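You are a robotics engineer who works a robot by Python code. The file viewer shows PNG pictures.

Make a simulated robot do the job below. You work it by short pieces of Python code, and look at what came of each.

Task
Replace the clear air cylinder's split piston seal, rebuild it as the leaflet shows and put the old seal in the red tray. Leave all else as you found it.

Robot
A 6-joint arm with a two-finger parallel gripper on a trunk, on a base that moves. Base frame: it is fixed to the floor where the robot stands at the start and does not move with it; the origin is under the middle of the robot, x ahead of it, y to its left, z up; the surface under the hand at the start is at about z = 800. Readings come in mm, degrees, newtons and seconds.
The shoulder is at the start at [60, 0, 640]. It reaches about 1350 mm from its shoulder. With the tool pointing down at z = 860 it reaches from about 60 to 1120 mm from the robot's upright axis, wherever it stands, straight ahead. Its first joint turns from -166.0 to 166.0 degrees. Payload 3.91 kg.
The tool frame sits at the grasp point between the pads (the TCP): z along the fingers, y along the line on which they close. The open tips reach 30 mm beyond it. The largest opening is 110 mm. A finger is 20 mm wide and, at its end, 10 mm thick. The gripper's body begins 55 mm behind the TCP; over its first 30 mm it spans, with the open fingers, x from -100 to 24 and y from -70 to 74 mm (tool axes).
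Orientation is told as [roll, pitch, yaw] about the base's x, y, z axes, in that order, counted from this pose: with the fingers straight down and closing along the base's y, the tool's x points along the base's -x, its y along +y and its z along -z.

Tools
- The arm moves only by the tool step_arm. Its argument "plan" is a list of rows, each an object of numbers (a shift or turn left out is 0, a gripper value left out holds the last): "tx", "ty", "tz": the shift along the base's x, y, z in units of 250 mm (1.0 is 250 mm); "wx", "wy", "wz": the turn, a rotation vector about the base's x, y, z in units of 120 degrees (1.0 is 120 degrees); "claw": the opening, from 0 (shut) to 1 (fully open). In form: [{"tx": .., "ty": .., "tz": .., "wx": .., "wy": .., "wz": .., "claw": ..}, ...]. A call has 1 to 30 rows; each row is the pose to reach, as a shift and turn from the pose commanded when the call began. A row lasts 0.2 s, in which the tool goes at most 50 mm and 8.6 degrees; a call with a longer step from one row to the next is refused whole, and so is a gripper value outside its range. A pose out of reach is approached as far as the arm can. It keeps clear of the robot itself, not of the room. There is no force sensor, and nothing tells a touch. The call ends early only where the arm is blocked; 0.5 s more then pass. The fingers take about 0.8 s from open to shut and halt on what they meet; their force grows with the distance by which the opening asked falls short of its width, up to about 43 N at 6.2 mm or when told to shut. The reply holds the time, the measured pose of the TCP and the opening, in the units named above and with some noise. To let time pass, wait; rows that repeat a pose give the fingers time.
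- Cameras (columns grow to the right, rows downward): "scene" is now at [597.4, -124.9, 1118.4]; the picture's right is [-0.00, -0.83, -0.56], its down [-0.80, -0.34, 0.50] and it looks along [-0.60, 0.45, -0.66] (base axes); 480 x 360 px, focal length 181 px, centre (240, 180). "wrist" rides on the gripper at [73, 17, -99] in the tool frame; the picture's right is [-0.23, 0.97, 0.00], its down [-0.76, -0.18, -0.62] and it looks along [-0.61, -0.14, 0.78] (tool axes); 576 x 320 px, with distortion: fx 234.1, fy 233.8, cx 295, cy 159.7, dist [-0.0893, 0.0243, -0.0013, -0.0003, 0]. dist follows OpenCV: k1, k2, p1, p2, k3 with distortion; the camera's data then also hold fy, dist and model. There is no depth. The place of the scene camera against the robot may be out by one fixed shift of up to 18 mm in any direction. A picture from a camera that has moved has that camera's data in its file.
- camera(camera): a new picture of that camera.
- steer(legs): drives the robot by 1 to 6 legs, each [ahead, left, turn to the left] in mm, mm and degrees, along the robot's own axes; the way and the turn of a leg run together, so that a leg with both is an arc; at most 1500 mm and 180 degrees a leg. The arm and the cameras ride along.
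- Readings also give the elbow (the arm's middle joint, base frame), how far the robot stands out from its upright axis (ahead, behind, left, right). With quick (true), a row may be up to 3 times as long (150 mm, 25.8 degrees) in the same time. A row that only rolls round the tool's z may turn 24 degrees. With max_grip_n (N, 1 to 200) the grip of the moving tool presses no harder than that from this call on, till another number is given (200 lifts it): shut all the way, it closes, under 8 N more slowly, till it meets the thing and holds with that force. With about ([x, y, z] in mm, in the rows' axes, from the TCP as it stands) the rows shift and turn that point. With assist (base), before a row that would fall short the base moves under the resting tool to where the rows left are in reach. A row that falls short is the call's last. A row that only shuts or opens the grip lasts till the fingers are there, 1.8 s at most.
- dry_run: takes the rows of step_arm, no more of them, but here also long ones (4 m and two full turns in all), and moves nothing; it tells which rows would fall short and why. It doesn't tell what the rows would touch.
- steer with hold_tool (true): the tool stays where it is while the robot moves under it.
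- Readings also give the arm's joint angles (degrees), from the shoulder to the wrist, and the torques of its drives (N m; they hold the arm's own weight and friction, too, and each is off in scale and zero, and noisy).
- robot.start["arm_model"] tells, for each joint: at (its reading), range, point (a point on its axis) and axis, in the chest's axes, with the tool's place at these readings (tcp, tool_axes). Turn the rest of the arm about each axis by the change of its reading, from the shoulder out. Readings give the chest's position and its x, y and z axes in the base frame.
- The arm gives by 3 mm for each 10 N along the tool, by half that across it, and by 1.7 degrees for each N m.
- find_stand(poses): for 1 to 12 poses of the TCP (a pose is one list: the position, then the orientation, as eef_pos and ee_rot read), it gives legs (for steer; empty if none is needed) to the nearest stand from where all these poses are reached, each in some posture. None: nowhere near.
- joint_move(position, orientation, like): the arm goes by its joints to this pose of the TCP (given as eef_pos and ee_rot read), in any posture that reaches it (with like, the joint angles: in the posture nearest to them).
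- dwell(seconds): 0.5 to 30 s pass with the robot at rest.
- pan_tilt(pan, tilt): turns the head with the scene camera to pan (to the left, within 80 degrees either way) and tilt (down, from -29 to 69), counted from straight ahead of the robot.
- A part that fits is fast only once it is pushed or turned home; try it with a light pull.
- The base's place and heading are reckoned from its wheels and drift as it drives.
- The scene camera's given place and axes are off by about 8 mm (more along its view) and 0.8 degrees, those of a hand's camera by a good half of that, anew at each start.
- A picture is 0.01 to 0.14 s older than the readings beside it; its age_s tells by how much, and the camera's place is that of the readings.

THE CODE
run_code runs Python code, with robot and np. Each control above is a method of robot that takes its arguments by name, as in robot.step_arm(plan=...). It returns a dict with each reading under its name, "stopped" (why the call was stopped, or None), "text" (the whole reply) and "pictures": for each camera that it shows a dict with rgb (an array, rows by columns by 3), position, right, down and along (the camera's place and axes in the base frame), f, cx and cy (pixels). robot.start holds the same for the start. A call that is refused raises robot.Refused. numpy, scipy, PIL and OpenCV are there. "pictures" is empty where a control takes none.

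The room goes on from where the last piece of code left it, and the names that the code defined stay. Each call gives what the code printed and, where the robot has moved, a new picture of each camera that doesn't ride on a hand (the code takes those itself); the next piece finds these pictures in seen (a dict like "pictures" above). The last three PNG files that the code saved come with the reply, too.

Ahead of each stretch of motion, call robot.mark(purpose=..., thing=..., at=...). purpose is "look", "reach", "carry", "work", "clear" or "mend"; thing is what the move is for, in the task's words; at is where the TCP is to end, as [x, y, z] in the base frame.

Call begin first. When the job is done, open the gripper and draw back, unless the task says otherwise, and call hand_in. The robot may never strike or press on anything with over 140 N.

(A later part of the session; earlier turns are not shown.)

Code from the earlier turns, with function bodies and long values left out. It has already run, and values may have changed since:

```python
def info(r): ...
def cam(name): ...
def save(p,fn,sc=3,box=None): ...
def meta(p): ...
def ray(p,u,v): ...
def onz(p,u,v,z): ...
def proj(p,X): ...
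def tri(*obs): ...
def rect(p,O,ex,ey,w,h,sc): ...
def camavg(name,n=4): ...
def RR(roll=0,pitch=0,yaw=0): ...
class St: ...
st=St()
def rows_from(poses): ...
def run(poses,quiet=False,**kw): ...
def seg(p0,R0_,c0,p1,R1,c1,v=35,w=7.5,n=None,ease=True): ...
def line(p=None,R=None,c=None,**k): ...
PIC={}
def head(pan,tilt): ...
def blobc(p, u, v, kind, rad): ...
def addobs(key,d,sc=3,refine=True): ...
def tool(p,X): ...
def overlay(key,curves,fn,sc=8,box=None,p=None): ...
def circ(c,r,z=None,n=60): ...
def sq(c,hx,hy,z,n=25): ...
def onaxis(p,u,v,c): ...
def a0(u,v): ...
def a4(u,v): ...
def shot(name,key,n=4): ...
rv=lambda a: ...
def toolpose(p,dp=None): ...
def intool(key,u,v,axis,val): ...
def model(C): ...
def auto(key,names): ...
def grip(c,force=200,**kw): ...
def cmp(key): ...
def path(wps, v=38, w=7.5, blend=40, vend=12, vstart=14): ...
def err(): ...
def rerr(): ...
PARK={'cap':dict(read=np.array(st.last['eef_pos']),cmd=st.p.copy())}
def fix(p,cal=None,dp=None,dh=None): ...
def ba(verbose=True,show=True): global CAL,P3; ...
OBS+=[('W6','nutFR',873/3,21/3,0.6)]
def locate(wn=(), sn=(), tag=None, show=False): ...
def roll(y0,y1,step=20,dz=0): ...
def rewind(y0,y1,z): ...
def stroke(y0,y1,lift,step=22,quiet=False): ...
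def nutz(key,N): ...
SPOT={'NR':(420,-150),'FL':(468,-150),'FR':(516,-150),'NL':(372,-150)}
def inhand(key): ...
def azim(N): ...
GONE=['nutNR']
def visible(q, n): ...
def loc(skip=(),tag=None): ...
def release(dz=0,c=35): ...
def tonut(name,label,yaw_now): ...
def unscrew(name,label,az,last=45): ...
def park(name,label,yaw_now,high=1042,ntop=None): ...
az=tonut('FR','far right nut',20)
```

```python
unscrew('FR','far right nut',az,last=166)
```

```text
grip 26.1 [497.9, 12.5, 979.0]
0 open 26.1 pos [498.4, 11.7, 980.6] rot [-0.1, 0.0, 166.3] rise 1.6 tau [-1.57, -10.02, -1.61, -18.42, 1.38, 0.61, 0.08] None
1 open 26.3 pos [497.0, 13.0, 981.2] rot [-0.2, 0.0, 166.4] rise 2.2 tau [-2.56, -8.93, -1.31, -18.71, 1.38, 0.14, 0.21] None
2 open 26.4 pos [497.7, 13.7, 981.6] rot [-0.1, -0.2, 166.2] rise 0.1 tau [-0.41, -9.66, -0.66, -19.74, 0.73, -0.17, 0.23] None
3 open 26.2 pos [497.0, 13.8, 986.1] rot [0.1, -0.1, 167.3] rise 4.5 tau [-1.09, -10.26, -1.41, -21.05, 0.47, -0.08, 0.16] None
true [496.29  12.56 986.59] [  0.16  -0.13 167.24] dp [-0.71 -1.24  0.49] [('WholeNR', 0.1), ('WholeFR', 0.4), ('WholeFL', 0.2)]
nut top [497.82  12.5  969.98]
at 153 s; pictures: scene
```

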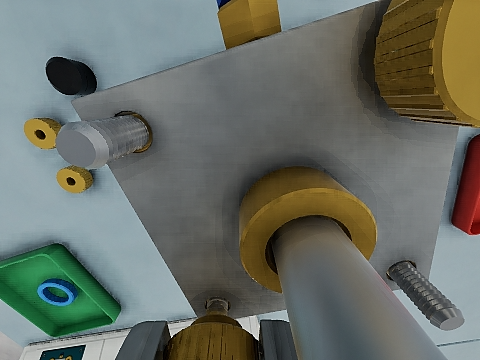

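```python
def tonut(name,label,yaw_now):
    N=P3['nut'+name];az=azim(N);y0=az-165
    robot.mark(purpose='reach',thing=label,at=[N[0],N[1],980])
    f=lambda k:RR(yaw=yaw_now+(y0-yaw_now)*k)
    x,y=st.p[:2]
    ps=path([([x,y,880],f(.06),35),([x+(N[0]-x)*.1,y+25,1045],f(.45),35),([N[0],N[1],1045],f(.92),35),([N[0]+1.4,N[1]+1.4,996],f(1),35)],w=8.3,blend=[30,50,25])
    run(ps); t=loc()
    run(line(st.p+np.r_[(N-t)[:2]*.6,979.8-t[2]],v=8)); t=loc()
    print('off centre',(t-N)[:2]); return az
park('FR','far right nut',az+166,high=1020,ntop=969.5)
az=tonut('NL','near left nut',20)
save(PIC[st.W],'a.png',2);save(PIC[st.S],'b.png',2)
```

```text
cmd [ 516.   -150.    832.69] [ 0.  0. 20.] 0.0 -> meas [515.1, -150.9, 834.0] [0.0, 0.0, 20.2] open 26.2 t 158.6 
   q [18.4, -8.1, 0.0, 123.4, 0.0, 64.6, -38.6] tau [0.67, -16.47, -2.24, -19.66, 0.21, -0.38, 0.09]
cmd [430.7   75.41 996.  ] [   0.      0.   -153.81] 35 -> meas [429.5, 73.9, 997.6] [0.0, -0.2, -153.9] open 35.4 t 164.9 
   q [-11.5, -21.4, 0.0, 116.8, 0.0, 84.7, 165.5] tau [1.17, -3.84, -1.64, -20.48, 0.24, -0.09, 0.0]
true [428.99  73.21 997.24] [  -0.03   -0.22 -153.93] dp [-0.51 -0.69 -0.36] [('WnutNL', 0.0), ('WholeNL', 0.1), ('SnutNL', 0.1), ('SholeNR', 0.1), ('SholeNL', 0.1)]
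cmd [430.89  75.9  978.56] [   0.      0.   -153.81] 35.0 -> meas [427.6, 75.0, 979.7] [0.0, -0.2, -153.9] open 35.4 t 165.9 
   q [-11.6, -21.4, 0.0, 118.6, 0.0, 82.8, 165.6] tau [1.08, -4.85, -1.04, -20.93, 0.34, -0.2, 0.05]
true [428.27  74.01 979.93] [  -0.01   -0.14 -153.99] dp [ 0.67 -0.99  0.23] [('WnutNL', 0.2), ('WholeNL', 0.2), ('SholeNR', 0.2), ('SholeNL', 0.3)]
off centre [-1.04 -0.01]
at 166 s; pictures: scene, a.png, b.png
```

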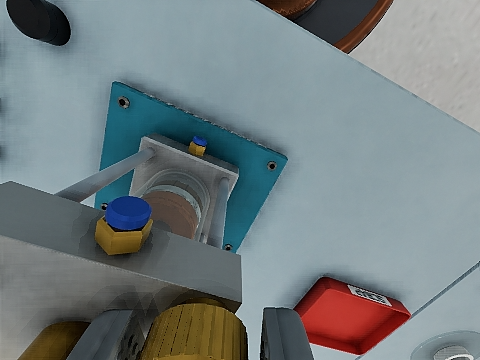

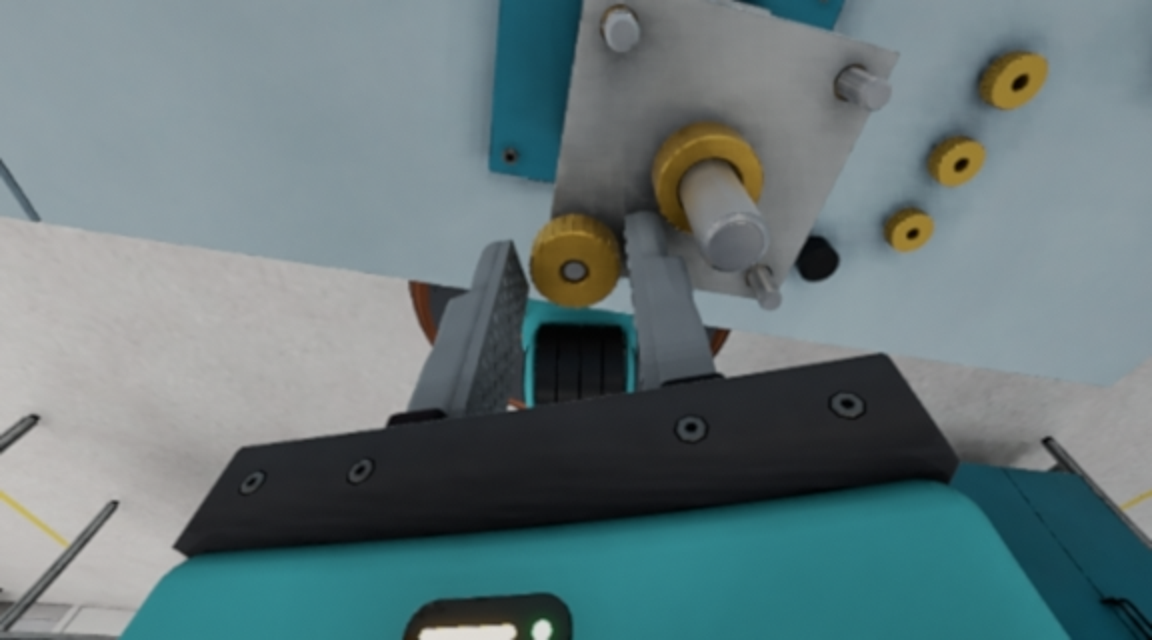

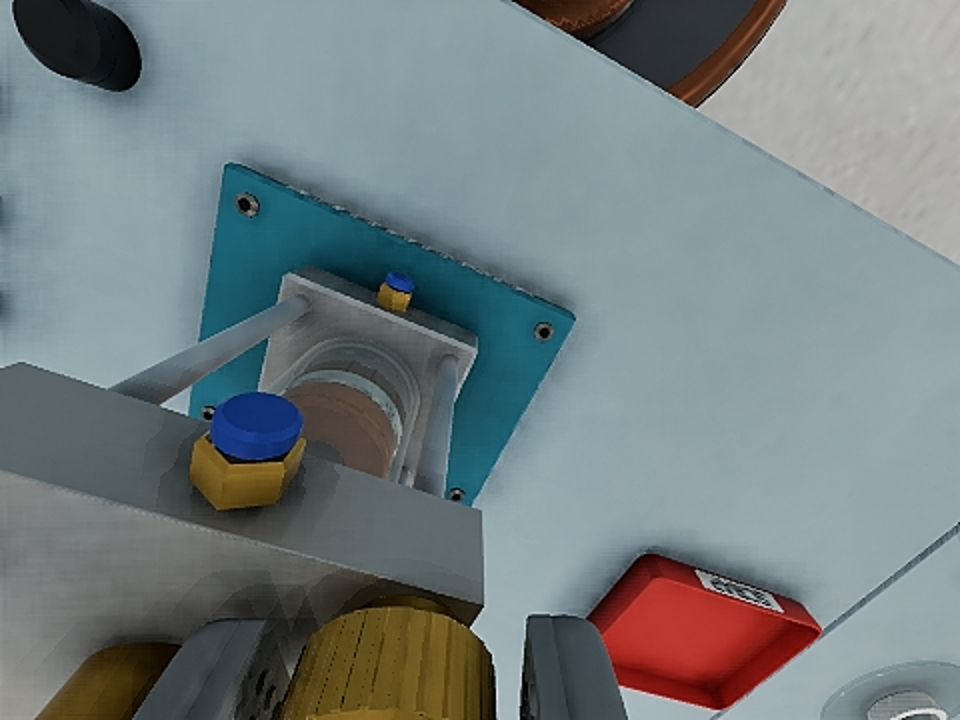

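```python
unscrew('NL','near left nut',az,last=166)
```

```text
grip 26.8 [427.5, 74.7, 979.8]
0 open 26.8 pos [428.7, 74.6, 980.8] rot [0.1, -0.4, 176.3] rise 1.0 tau [-0.46, -1.71, -0.84, -22.13, 0.32, -2.11, 0.21] None
1 open 26.8 pos [429.7, 75.1, 981.7] rot [-0.1, 0.2, 176.1] rise 0.3 tau [0.37, -2.6, -0.88, -20.78, 0.16, -0.19, 0.04] None
2 open 26.4 pos [430.6, 75.0, 982.4] rot [-0.2, 0.0, 176.4] rise 0.6 tau [2.98, -3.02, -1.21, -23.2, -0.55, -0.57, 0.12] None
3 open 26.6 pos [431.8, 76.1, 987.1] rot [-0.1, -0.1, 177.3] rise 2.7 tau [0.26, -4.1, -1.75, -20.17, 0.15, 0.03, 0.14] None
true [431.16  74.21 987.09] [ -0.05  -0.12 177.29] dp [-0.64 -1.89 -0.01] [('SholeNL', 0.2), ('SholeFL', 0.2)]
nut top [429.55  74.71 966.68]
at 197 s; pictures: scene
```

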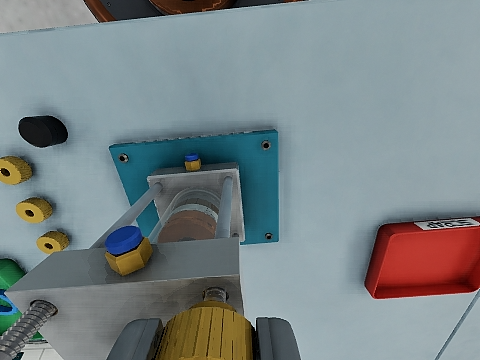

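```python
park('NL','near left nut',az+166,ntop=969.2)
C=np.mean([P3[n] for n in P3 if n[:3]=='nut'],0)
YAW=np.degrees(np.arctan2(*(P3['nutFL']+P3['nutFR']-P3['nutNL']-P3['nutNR'])[[1,0]]));RY=RR(yaw=YAW);print(C,YAW)
robot.mark(purpose='reach',thing='cylinder head',at=[C[0],C[1],957])
x,y=st.p[:2]
ps=path([([x,y,880],RR(yaw=18),35),([x+10,y+25,1045],RR(yaw=10),70),([C[0],C[1],1045],RY,102),([C[0]+1.4,C[1]+1.4,1000],RY,102)],blend=[30,50,25])
r=run(ps); t=loc()
cv=[circ(P3[n],3.2,961,n=16) for n in P3 if n[:3]=='nut']+[sq(C,42,42,944),circ(C,7,996)]
overlay(st.W,cv,'a.png',3);overlay(st.S,cv,'b.png',3)
```

```text
cmd [ 372.   -150.    833.49] [ 0.  0. 20.] 0.0 -> meas [371.1, -149.6, 834.6] [0.0, 0.3, 20.2] open 26.6 t 202.3 
   q [25.7, -21.9, 0.0, 134.4, -0.2, 67.6, -45.8] tau [0.84, -2.62, -0.9, -19.29, 0.14, -0.39, 0.09]
[463.23  42.74 961.95] 2.322057827523709
cmd [ 464.63   44.14 1000.  ] [0.   0.   2.32] 102 -> meas [462.3, 44.5, 1001.2] [0.1, 0.2, 2.6] open 101.8 t 206.8 
   q [-6.2, -18.6, 0.0, 114.4, 0.1, 84.3, 3.6] tau [1.68, -7.39, -1.67, -20.44, 0.15, -0.31, 0.08]
true [ 462.35   43.41 1001.27] [0.04 0.2  2.6 ] dp [ 0.05 -1.09  0.07] [('WholeNR', 0.2), ('WholeFL', 0.1), ('SholeFR', 0.2), ('SholeFL', 0.0)]
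at 207 s; pictures: scene, a.png, b.png
```

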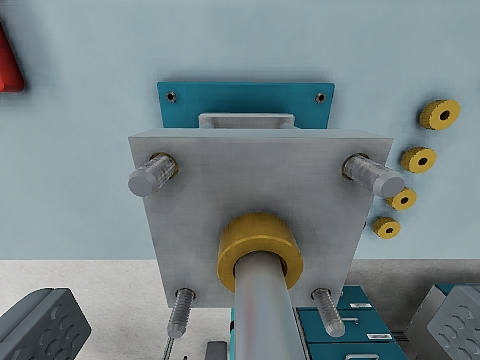

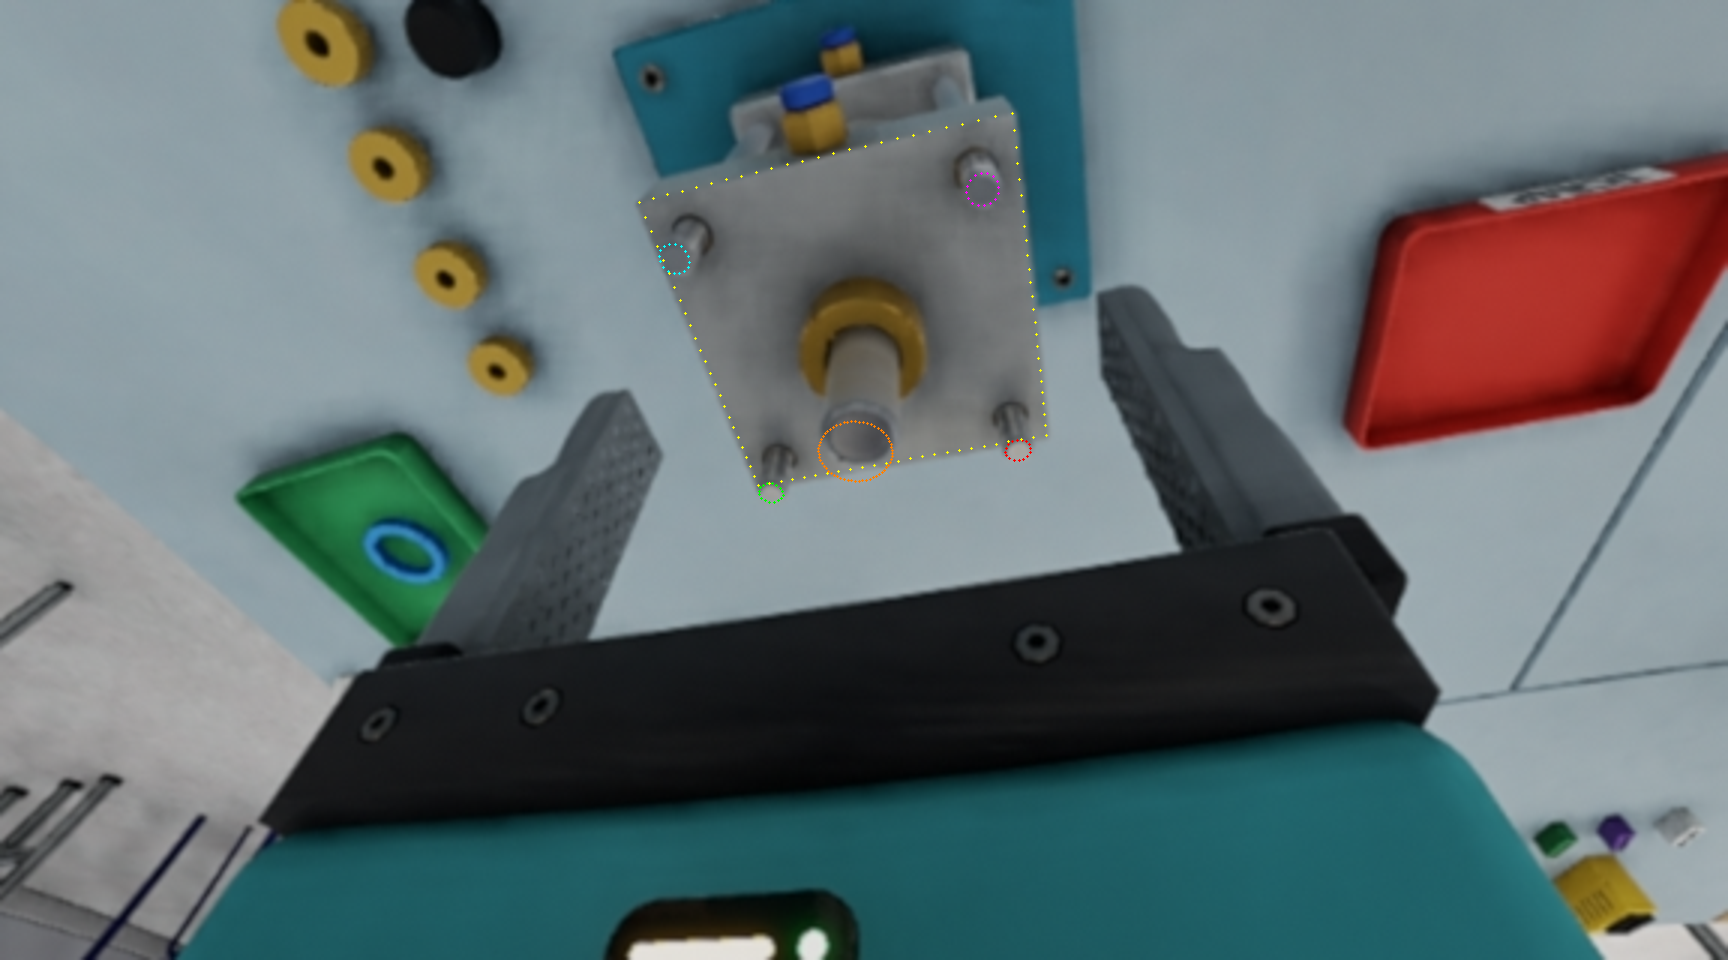

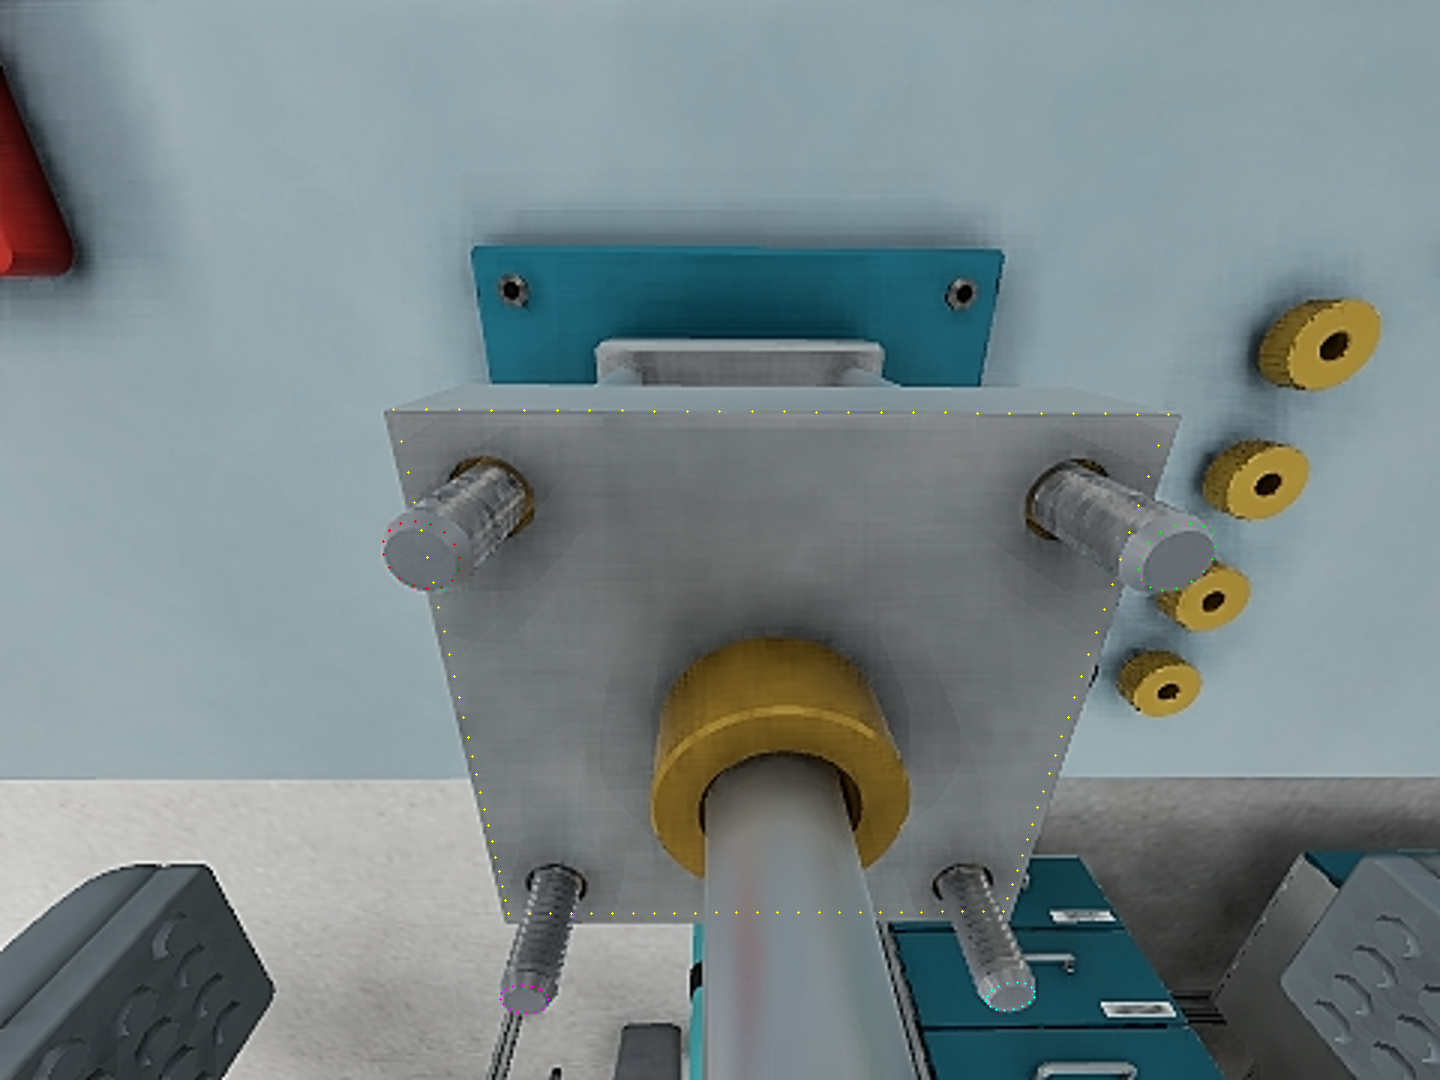

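```python
for k,n,u,v in st.ob: OBS.append((k,n,u,v,0.3))
for n,(a,b) in dict(tieFL=((421,556),(1018,450)),tieFR=((1178,556),(770,493)),tieNL=((525,999),(982,189)),tieNR=((1010,997),(675,259)),
                    pkFR=((1334,346),(497,371)),pkFL=((1268,484),(446,279)),pkNR=((1213,601),(383,168)),pkNL=((1168,692),(317,44))).items():
    OBS+=[(st.S,n,a[0]/3,a[1]/3,0.5),(st.W,n,b[0]/3,b[1]/3,0.6)]
OBS.append((st.W,'ring',405/3,549/3,0.7))
ba()
print('rod top',onaxis(fix(PIC[st.W]),860/3,441/3,C))
t=toolpose(PIC[st.W])[0]
C=np.mean([P3[n] for n in P3 if n[:3]=='nut'],0)
r=run(line(st.p+np.r_[(C-t)[:2]*.6,957-t[2]],R=RR(yaw=YAW-.2),c=96,v=12)); t=loc()
save(PIC[st.W],'a.png',2);save(PIC[st.S],'b.png',2)
```

```text
res S7 ring [-0.04  1.01]
  fing S8 -1 -1 [-1.48 -0.33]
  fing S14 -1 1 [1.87 1.42]
  fing S14 1 -1 [-1.97  0.76]
  fing W6 -1 -1 [ 2.47 -0.52]
  fing W6 1 -1 [1.49 0.99]
cost 32.491678305471204 334
cal [-1.94  6.99  3.52 -0.05 -0.06 -0.31 -1.13  0.79 -0.25  0.15 -0.09  0.06 -0.3  -1.7  -6.05 -1.29  0.71  0.18  0.39 -6.63  7.65 -2.91]
sd  [0.4  0.36 0.42 0.09 0.12 0.13 1.24 0.72 2.9  0.22 0.16 0.16 1.22 0.71 0.56 0.14 0.22 0.06 0.14 0.19 0.15 2.96]
pose 0 [-0.35  0.36 -0.22  0.    0.02 -0.01]
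pose 1 [-0.07  0.47  0.2  -0.06  0.06 -0.09]
pose 2 [-0.36 -0.8  -0.07  0.03  0.    0.  ]
pose 4 [ 0.17 -0.37 -0.53  0.07 -0.02 -0.02]
pose 7 [ 1.35  0.03  0.67  0.02 -0.02 -0.02]
pose 10 [-0.08  1.23 -0.05  0.03  0.01  0.12]
pose 72 [ 0.   -0.68  0.08 -0.06 -0.01  0.03]
holeFL [516.55 116.66 813.35] [0.57 0.72 0.79]
holeFR [522.59 -25.99 813.34] [0.48 0.51 0.77]
holeNL [404.07 111.97 813.36] [0.63 0.76 0.79]
holeNR [409.81 -30.66 813.33] [0.47 0.48 0.78]
l3 [ 868.55 -216.14 1037.58] [3.3  1.59 2.21]
l4 [ 868.02 -315.88 1037.6 ] [3.75 3.45 2.39]
leafL [735.22  -8.97 805.37] [1.26 1.27 2.27]
leafR [ 736.56 -425.51  804.23] [1.89 3.3  3.51]
nutFL [494.56  77.02 961.91] [0.42 0.55 0.42]
nutFR [497.27  11.76 961.84] [0.36 0.46 0.4 ]
nutNL [429.26  74.38 961.82] [0.42 0.54 0.4 ]
nutNR [431.86   9.1  961.94] [0.37 0.46 0.4 ]
pkFL [ 465.94 -149.47  817.02] [0.78 1.66 1.87]
pkFR [ 513.09 -149.7   817.26] [0.8  1.93 2.06]
pkNL [ 372.52 -148.67  816.79] [0.91 1.4  1.7 ]
pkNR [ 417.32 -149.91  816.65] [0.84 1.49 1.75]
ring [ 620.64 -278.29  809.51] [1.19 1.39 2.05]
tcorner [ 317.1  -459.85  802.94] [2.02 5.74 5.  ]
tieFL [494.47  77.2  960.86] [0.51 0.66 0.56]
tieFR [497.36  11.59 960.84] [0.47 0.63 0.56]
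tieNL [429.08  74.38 960.83] [0.57 0.66 0.55]
tieNR [431.75   9.2  960.91] [0.54 0.62 0.55]
rod top [463.51  43.81 991.96]
cmd [465.2   43.69 955.72] [0.   0.   2.12] 96.0 -> meas [462.6, 43.4, 956.9] [0.0, 0.1, 2.1] open 95.9 t 208.4 
   q [-6.2, -18.4, 0.0, 118.8, 0.1, 79.5, 3.9] tau [1.09, -7.33, -0.87, -20.74, 0.13, -0.25, 0.07]
true [463.18  43.59 957.78] [0.01 0.06 2.15] dp [0.58 0.19 0.88] [('WholeNR', 0.2), ('SholeFR', 0.2), ('SholeFL', 0.1)]
at 208 s; pictures: scene, a.png, b.png
```

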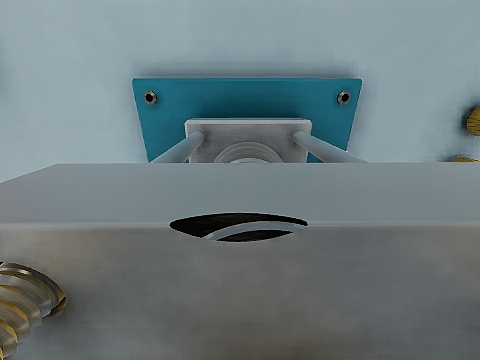

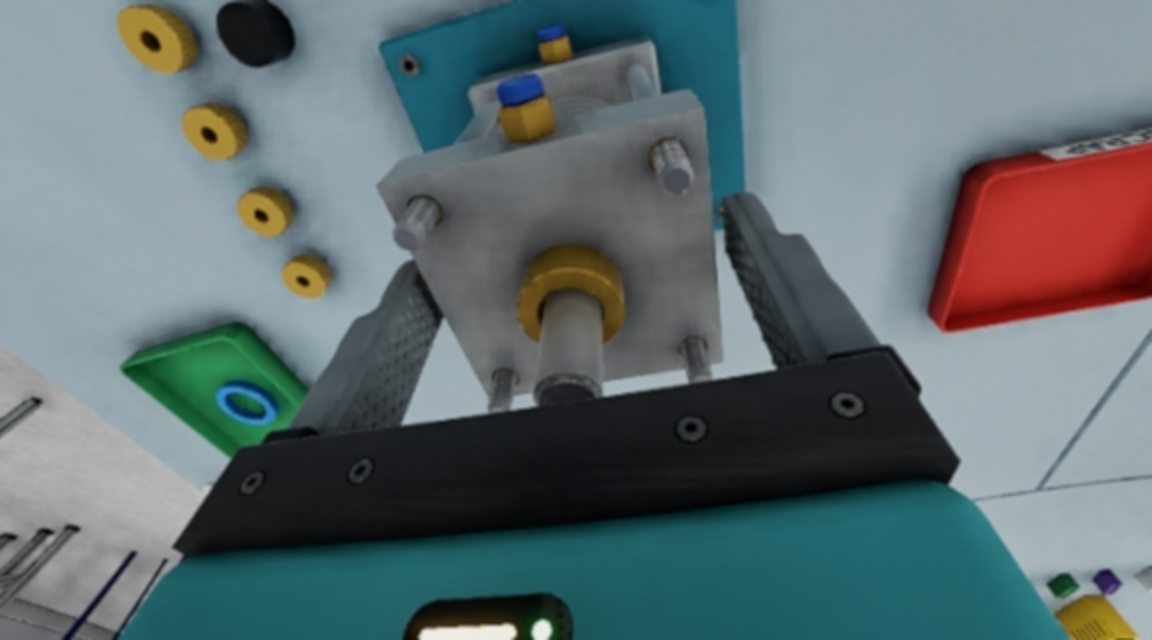

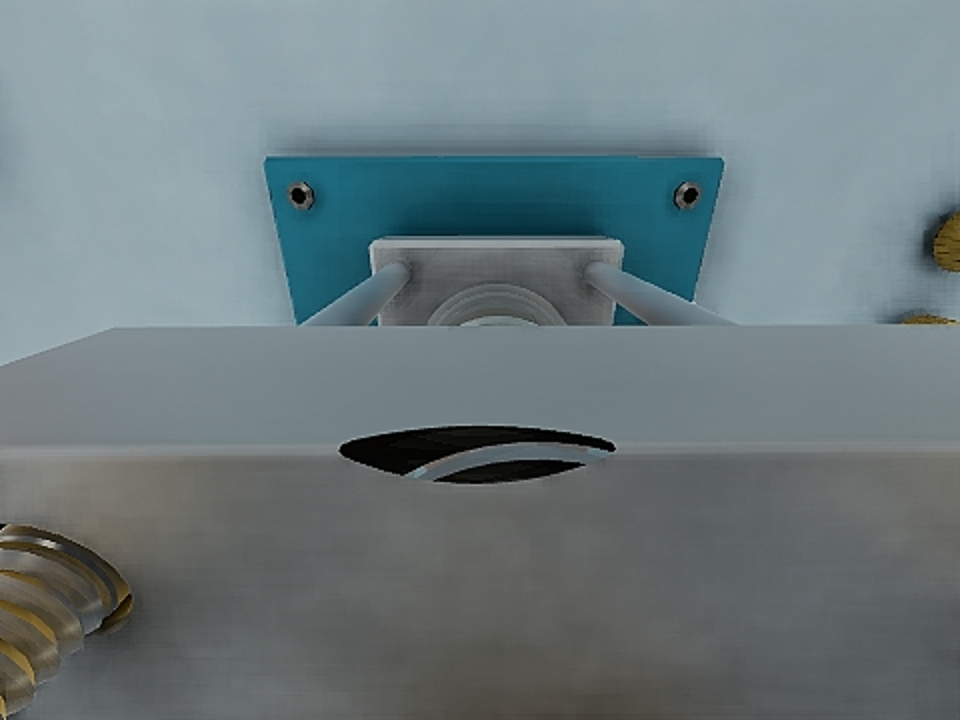

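```python
robot.mark(purpose='work',thing='cylinder head',at=[C[0],C[1],975])
p=st.p+[0,-.4,0]
r=run([(p,st.R,90),(p,st.R,0)]); t=loc(tag='headgrip'); HEADREF=dict(t=st.t.copy(),R=st.tR,cmd=st.p.copy())
r=run(line(st.p+[0,0,16],v=4)); t=loc()
save(PIC[st.W],'a.png',3);save(PIC[st.S],'b.png',2)
```

```text
cmd [465.2   43.29 955.72] [0.   0.   2.12] 0 -> meas [463.4, 42.0, 958.1] [0.0, 0.2, 2.2] open 85.5 t 209.5 
   q [-6.0, -18.4, 0.0, 118.8, 0.1, 79.5, 3.7] tau [2.77, -7.03, -1.18, -20.29, -0.34, -0.38, 0.06]
true [463.34  42.47 957.96] [0.03 0.2  2.21] dp [-0.06  0.47 -0.14] [('WholeNR', 0.2), ('SholeFR', 0.2), ('SholeFL', 0.0)]
cmd [465.2   43.29 971.72] [0.   0.   2.12] 0.0 -> meas [464.4, 42.1, 971.6] [0.0, 0.2, 2.2] open 85.5 t 211.2 
   q [-6.0, -18.4, 0.0, 117.3, 0.1, 81.1, 3.7] tau [0.04, -7.51, -1.34, -23.26, -0.12, -0.39, 0.07]
true [463.95  42.73 971.9 ] [0.04 0.22 2.22] dp [-0.45  0.63  0.3 ] [('WholeNR', 0.3), ('SholeFR', 0.2), ('SholeFL', 0.1)]
at 211 s; pictures: scene, a.png, b.png
```

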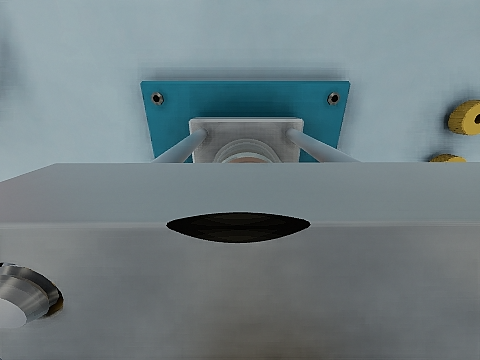

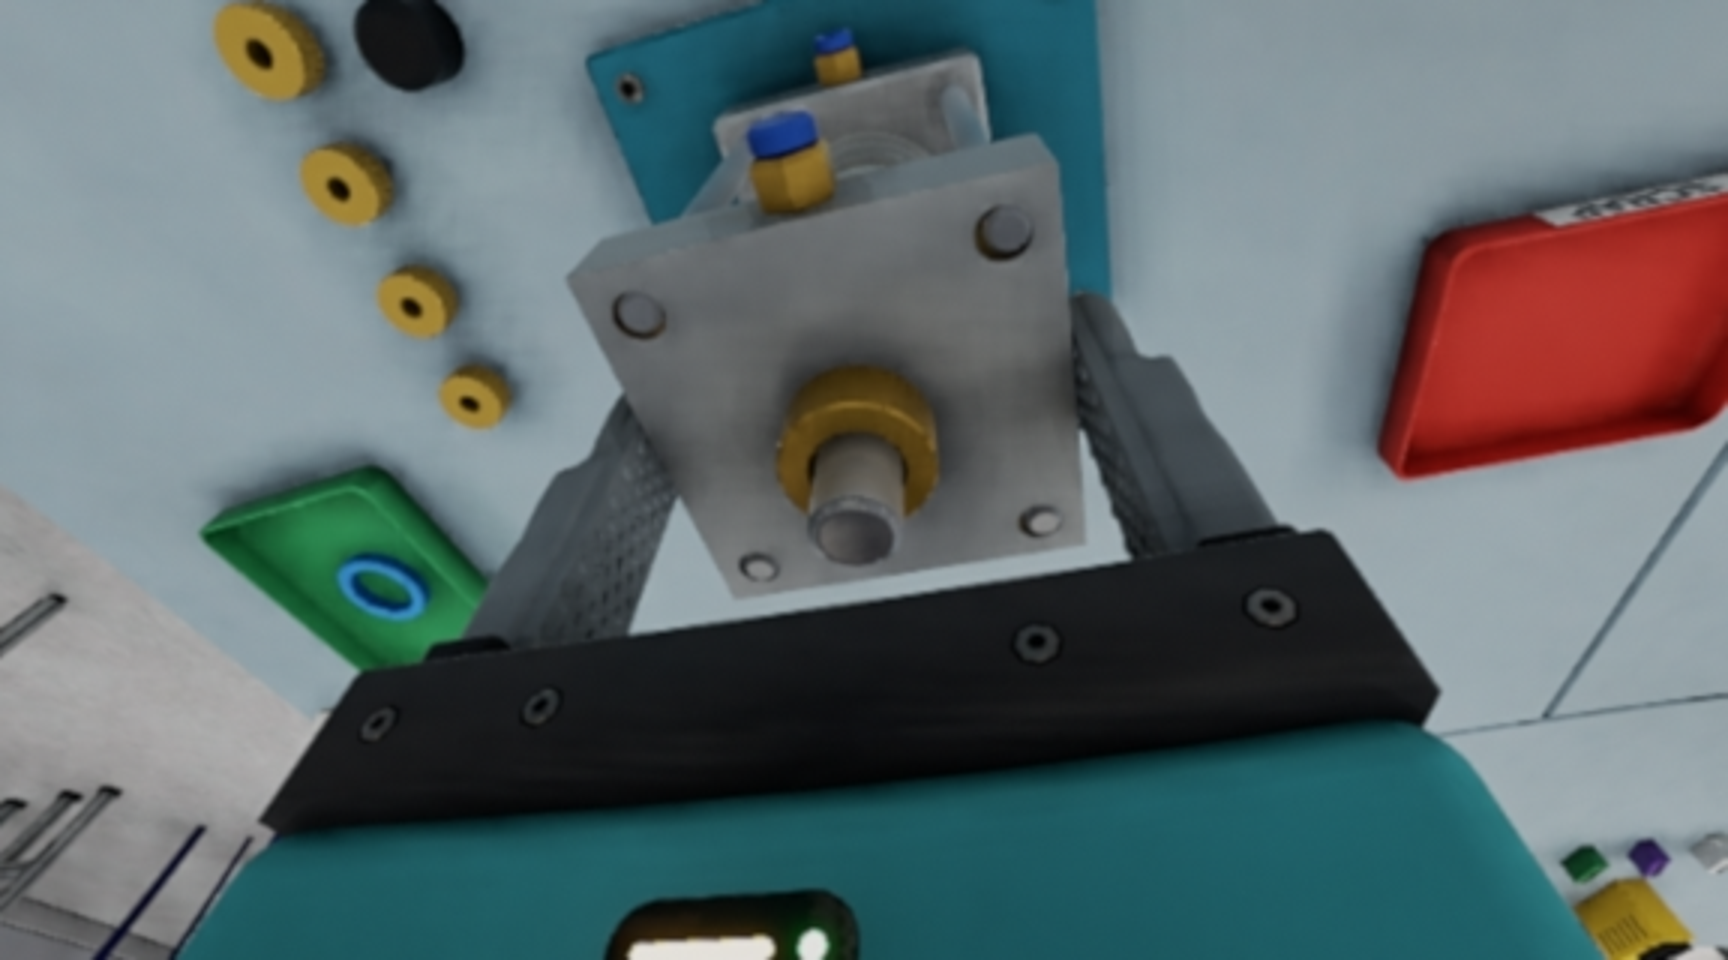

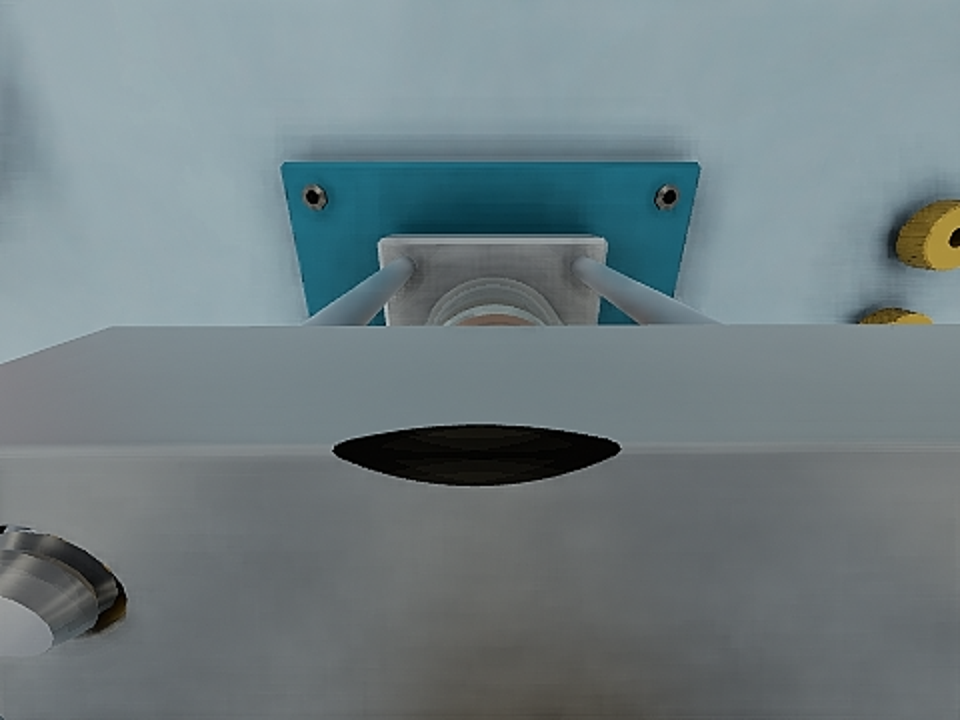

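```python
robot.mark(purpose='carry',thing='cylinder head',at=[615,-70,836])
r=run(line(st.p+[-.5,.2,80],v=12)); t=loc()
save(PIC[st.W],'a.png',3);save(PIC[st.S],'b.png',2)
```

```text
cmd [ 464.7    43.49 1051.72] [0.   0.   2.12] 0.0 -> meas [462.4, 42.3, 1052.9] [0.0, 0.2, 2.2] open 85.5 t 213.5 
   q [-6.0, -18.5, 0.0, 108.8, 0.1, 89.6, 3.7] tau [0.35, -7.89, -1.31, -22.77, 0.23, -0.21, 0.09]
true [ 463.15   42.07 1052.91] [-0.03  0.15  2.21] dp [ 0.75 -0.23  0.01] [('WholeNR', 0.0), ('SholeFR', 0.1), ('SholeFL', 0.0)]
at 213 s; pictures: scene, a.png, b.png
```

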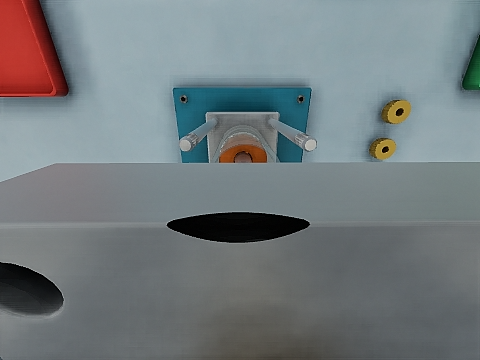

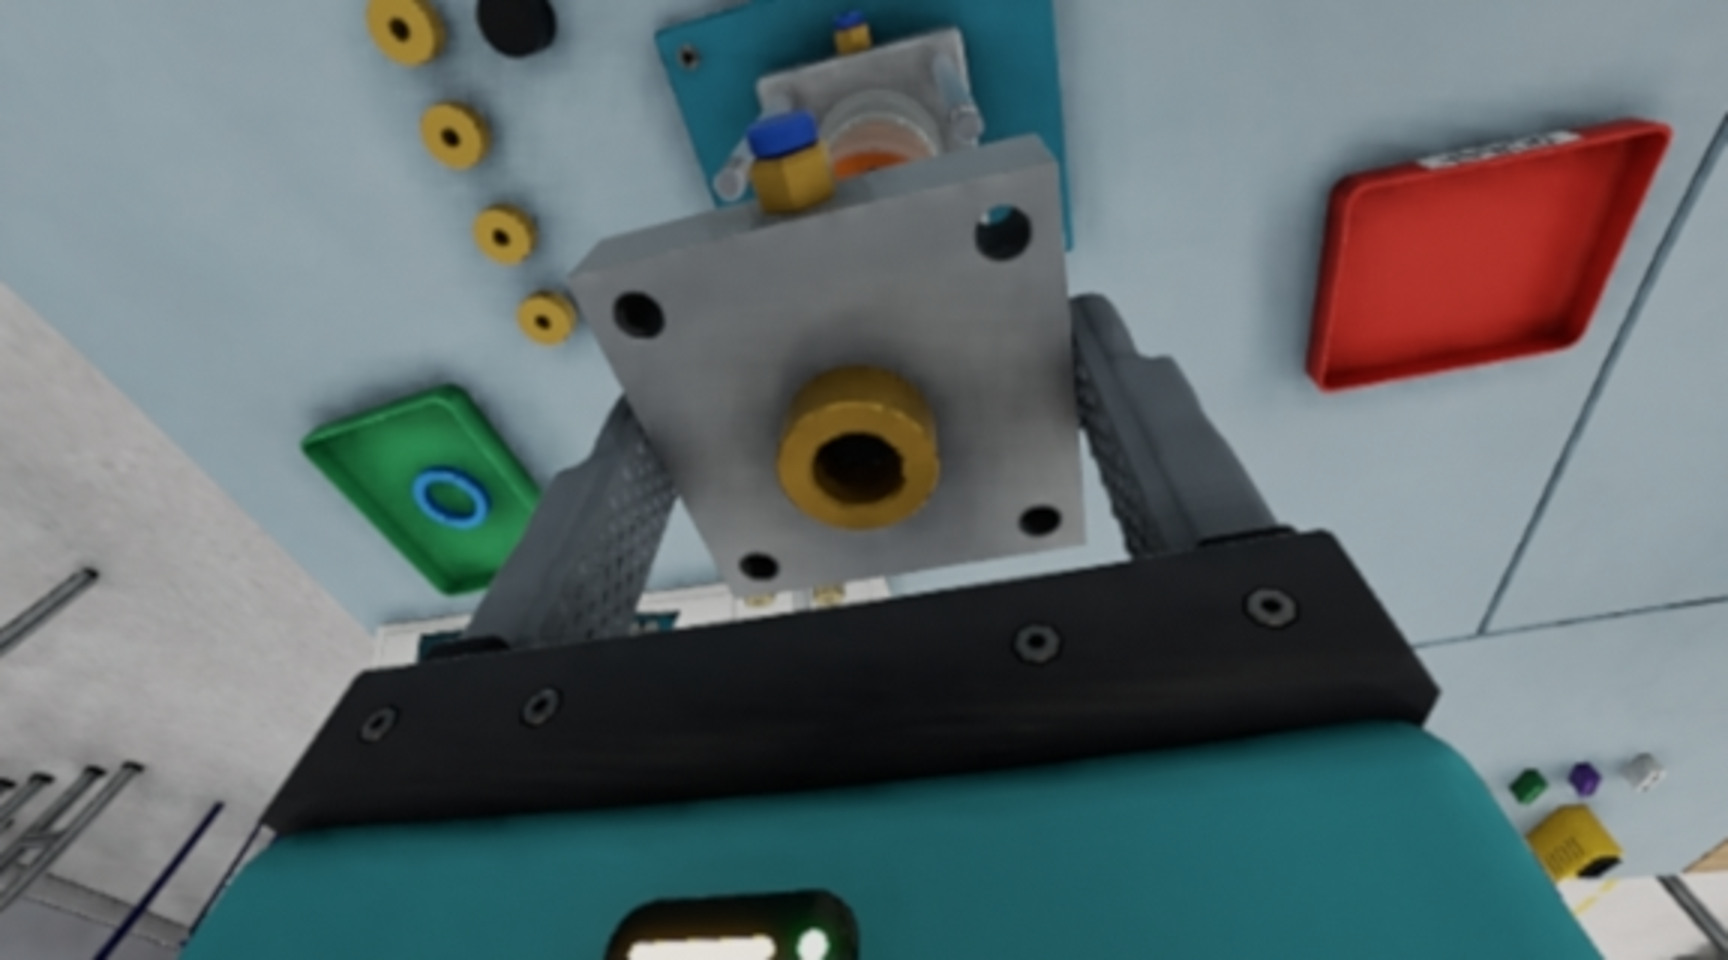

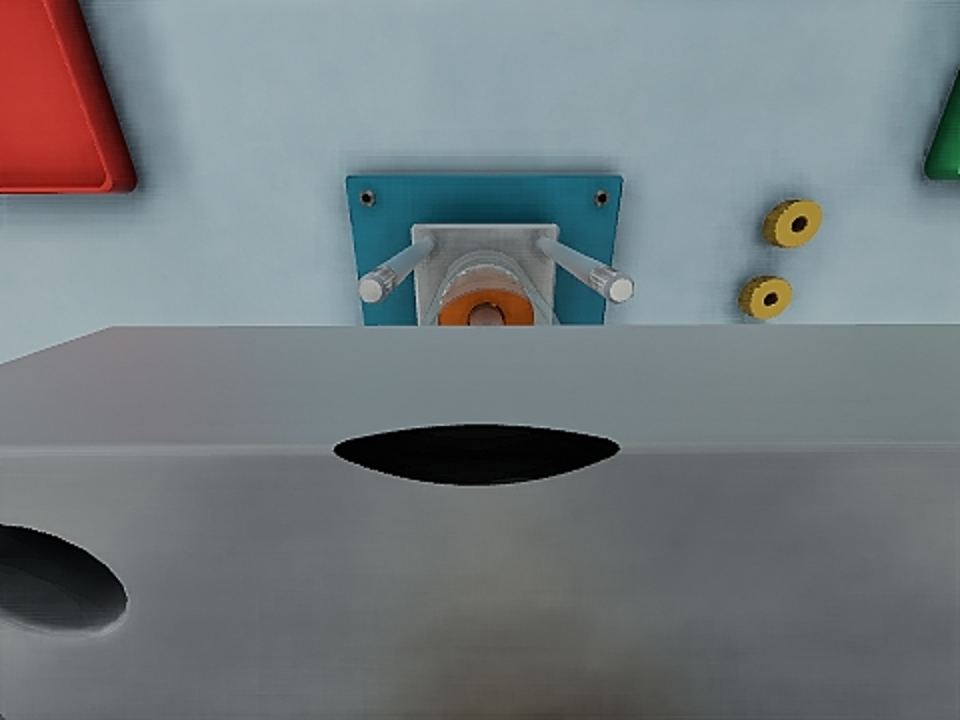

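```python
Rh=st.R
ps=path([([612,-70,1050],Rh,None),([612,-70,852],Rh,None)],blend=60,vend=14)
ps+=seg(*ps[-1],[612,-70,837],Rh,0,v=5)
r=run(ps)
shot('scene','S16');shot('wrist','W16');save(PIC['W16'],'a.png',2);save(PIC['S16'],'b.png',2)
```

```text
cmd [612. -70. 837.] [0.   0.   2.12] 0.0 -> meas [609.8, -70.5, 836.5] [0.0, 0.2, 2.2] open 85.5 t 217.4 
   q [7.4, -1.0, 0.0, 116.0, 0.1, 65.0, -9.7] tau [0.49, -26.74, -0.82, -22.42, 0.19, -0.24, 0.19]
at 217 s; pictures: scene, a.png, b.png
```

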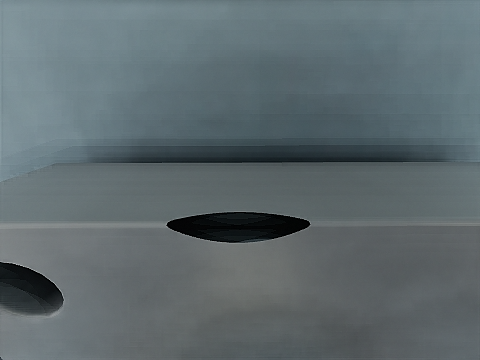

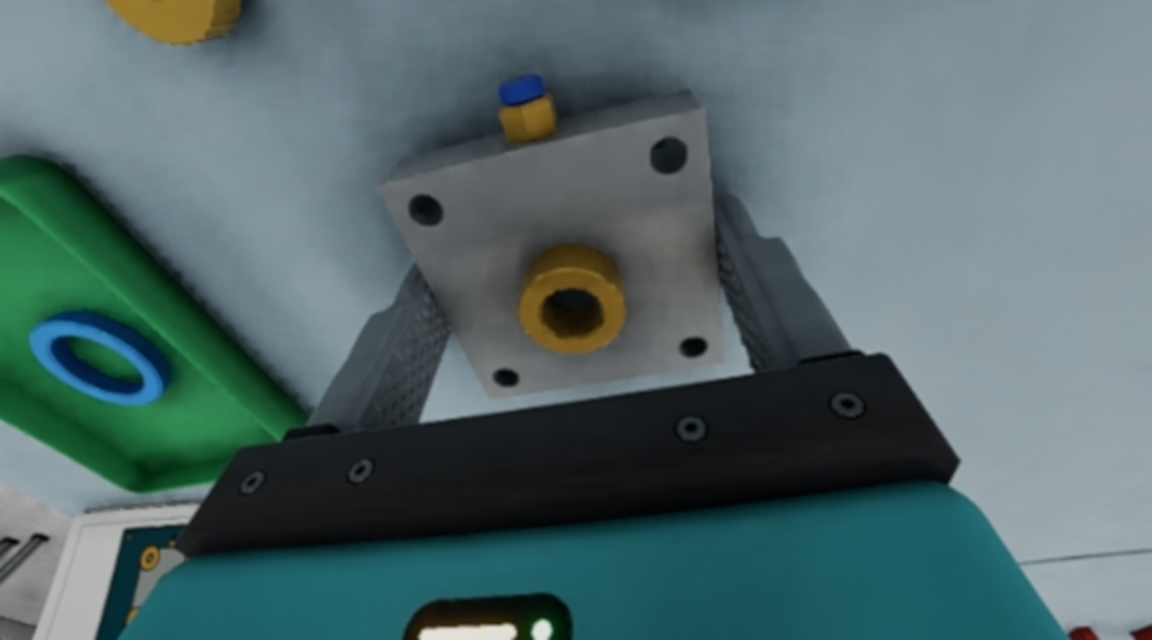

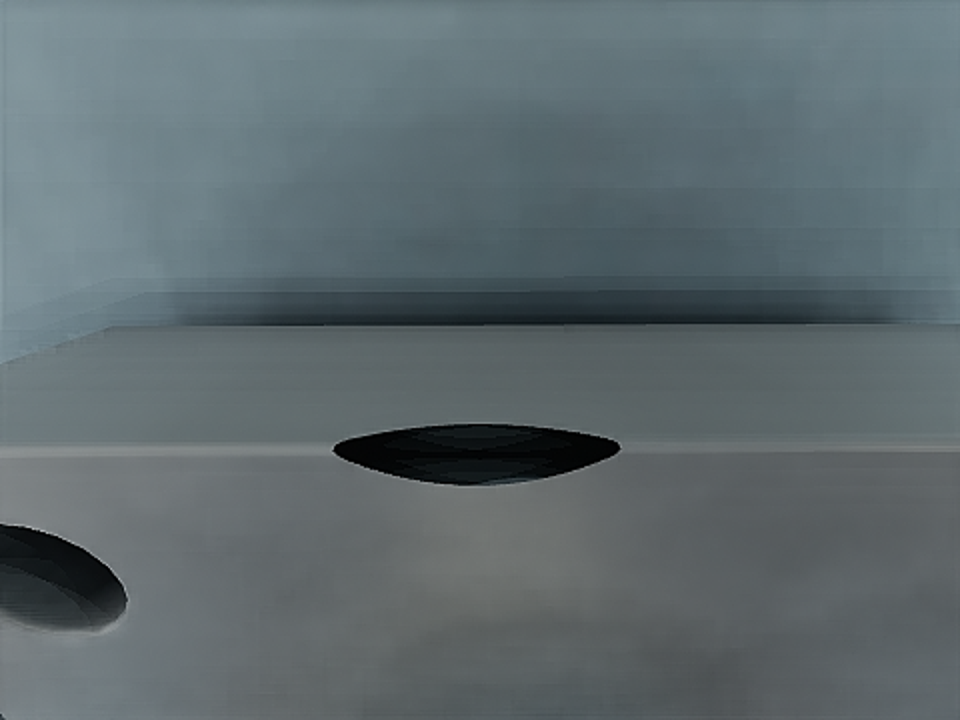

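```python
r=run(line(st.p+[0,0,-3.5],n=2))
```

```text
cmd [612.  -70.  833.5] [0.   0.   2.12] 0.0 -> meas [609.6, -70.6, 836.5] [-0.1, 0.1, 2.2] open 85.5 t 217.9 
   q [7.4, -1.0, 0.0, 116.0, 0.1, 64.9, -9.7] tau [1.6, -21.49, -1.47, -18.02, 0.15, -0.31, 0.21]
at 218 s; pictures: scene
```

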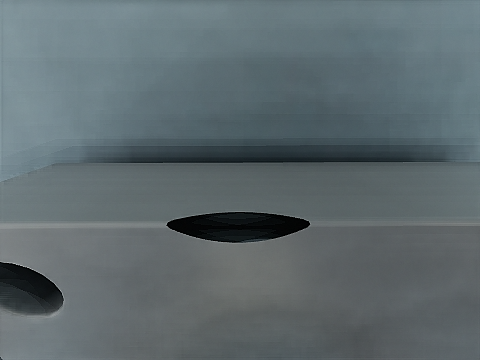

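```python
PARK['head']=dict(read=np.array(st.last['eef_pos']),cmd=st.p+[0,0,3.5],R=st.R)
robot.mark(purpose='clear',thing='cylinder head',at=[612,-70,890])
release(2.5,100)
HEADON=False
robot.mark(purpose='reach',thing='clear tube',at=[C[0],C[1],941])
ps=path([([612,-70,890],RY,100),([600,-60,1045],RY,85),([C[0],C[1],1045],RY,70),([C[0]+1.6,C[1]+.8,1000],RY,70)],blend=[30,50,25])
r=run(ps); t=loc()
cv=[circ(P3[n],3.2,n=16) for n in P3 if n[:3]=='tie']+[circ(C,28,922),circ(C,25,922),circ(C,6.5,992),circ(C,24,883),circ(C,28,834)]
overlay(st.W,cv,'a.png',7,(190,0,380,190));overlay(st.S,cv,'b.png',5,(120,70,380,360))
```

```text
cmd [ 464.84   43.87 1000.  ] [0.   0.   2.32] 70 -> meas [463.3, 42.1, 1001.7] [-0.1, 0.2, 2.5] open 69.6 t 222.3 
   q [-6.1, -18.6, 0.0, 114.4, -0.2, 84.2, 3.8] tau [0.35, -6.51, -1.3, -21.55, 0.09, -0.37, 0.0]
true [ 463.23   41.56 1001.37] [-0.15  0.2   2.28] dp [-0.07 -0.54 -0.33] [('WholeNR', 0.2), ('WholeFR', 0.4), ('SholeFR', 0.0), ('SholeNL', 0.4), ('SholeFL', 0.1)]
at 222 s; pictures: scene, a.png, b.png
```

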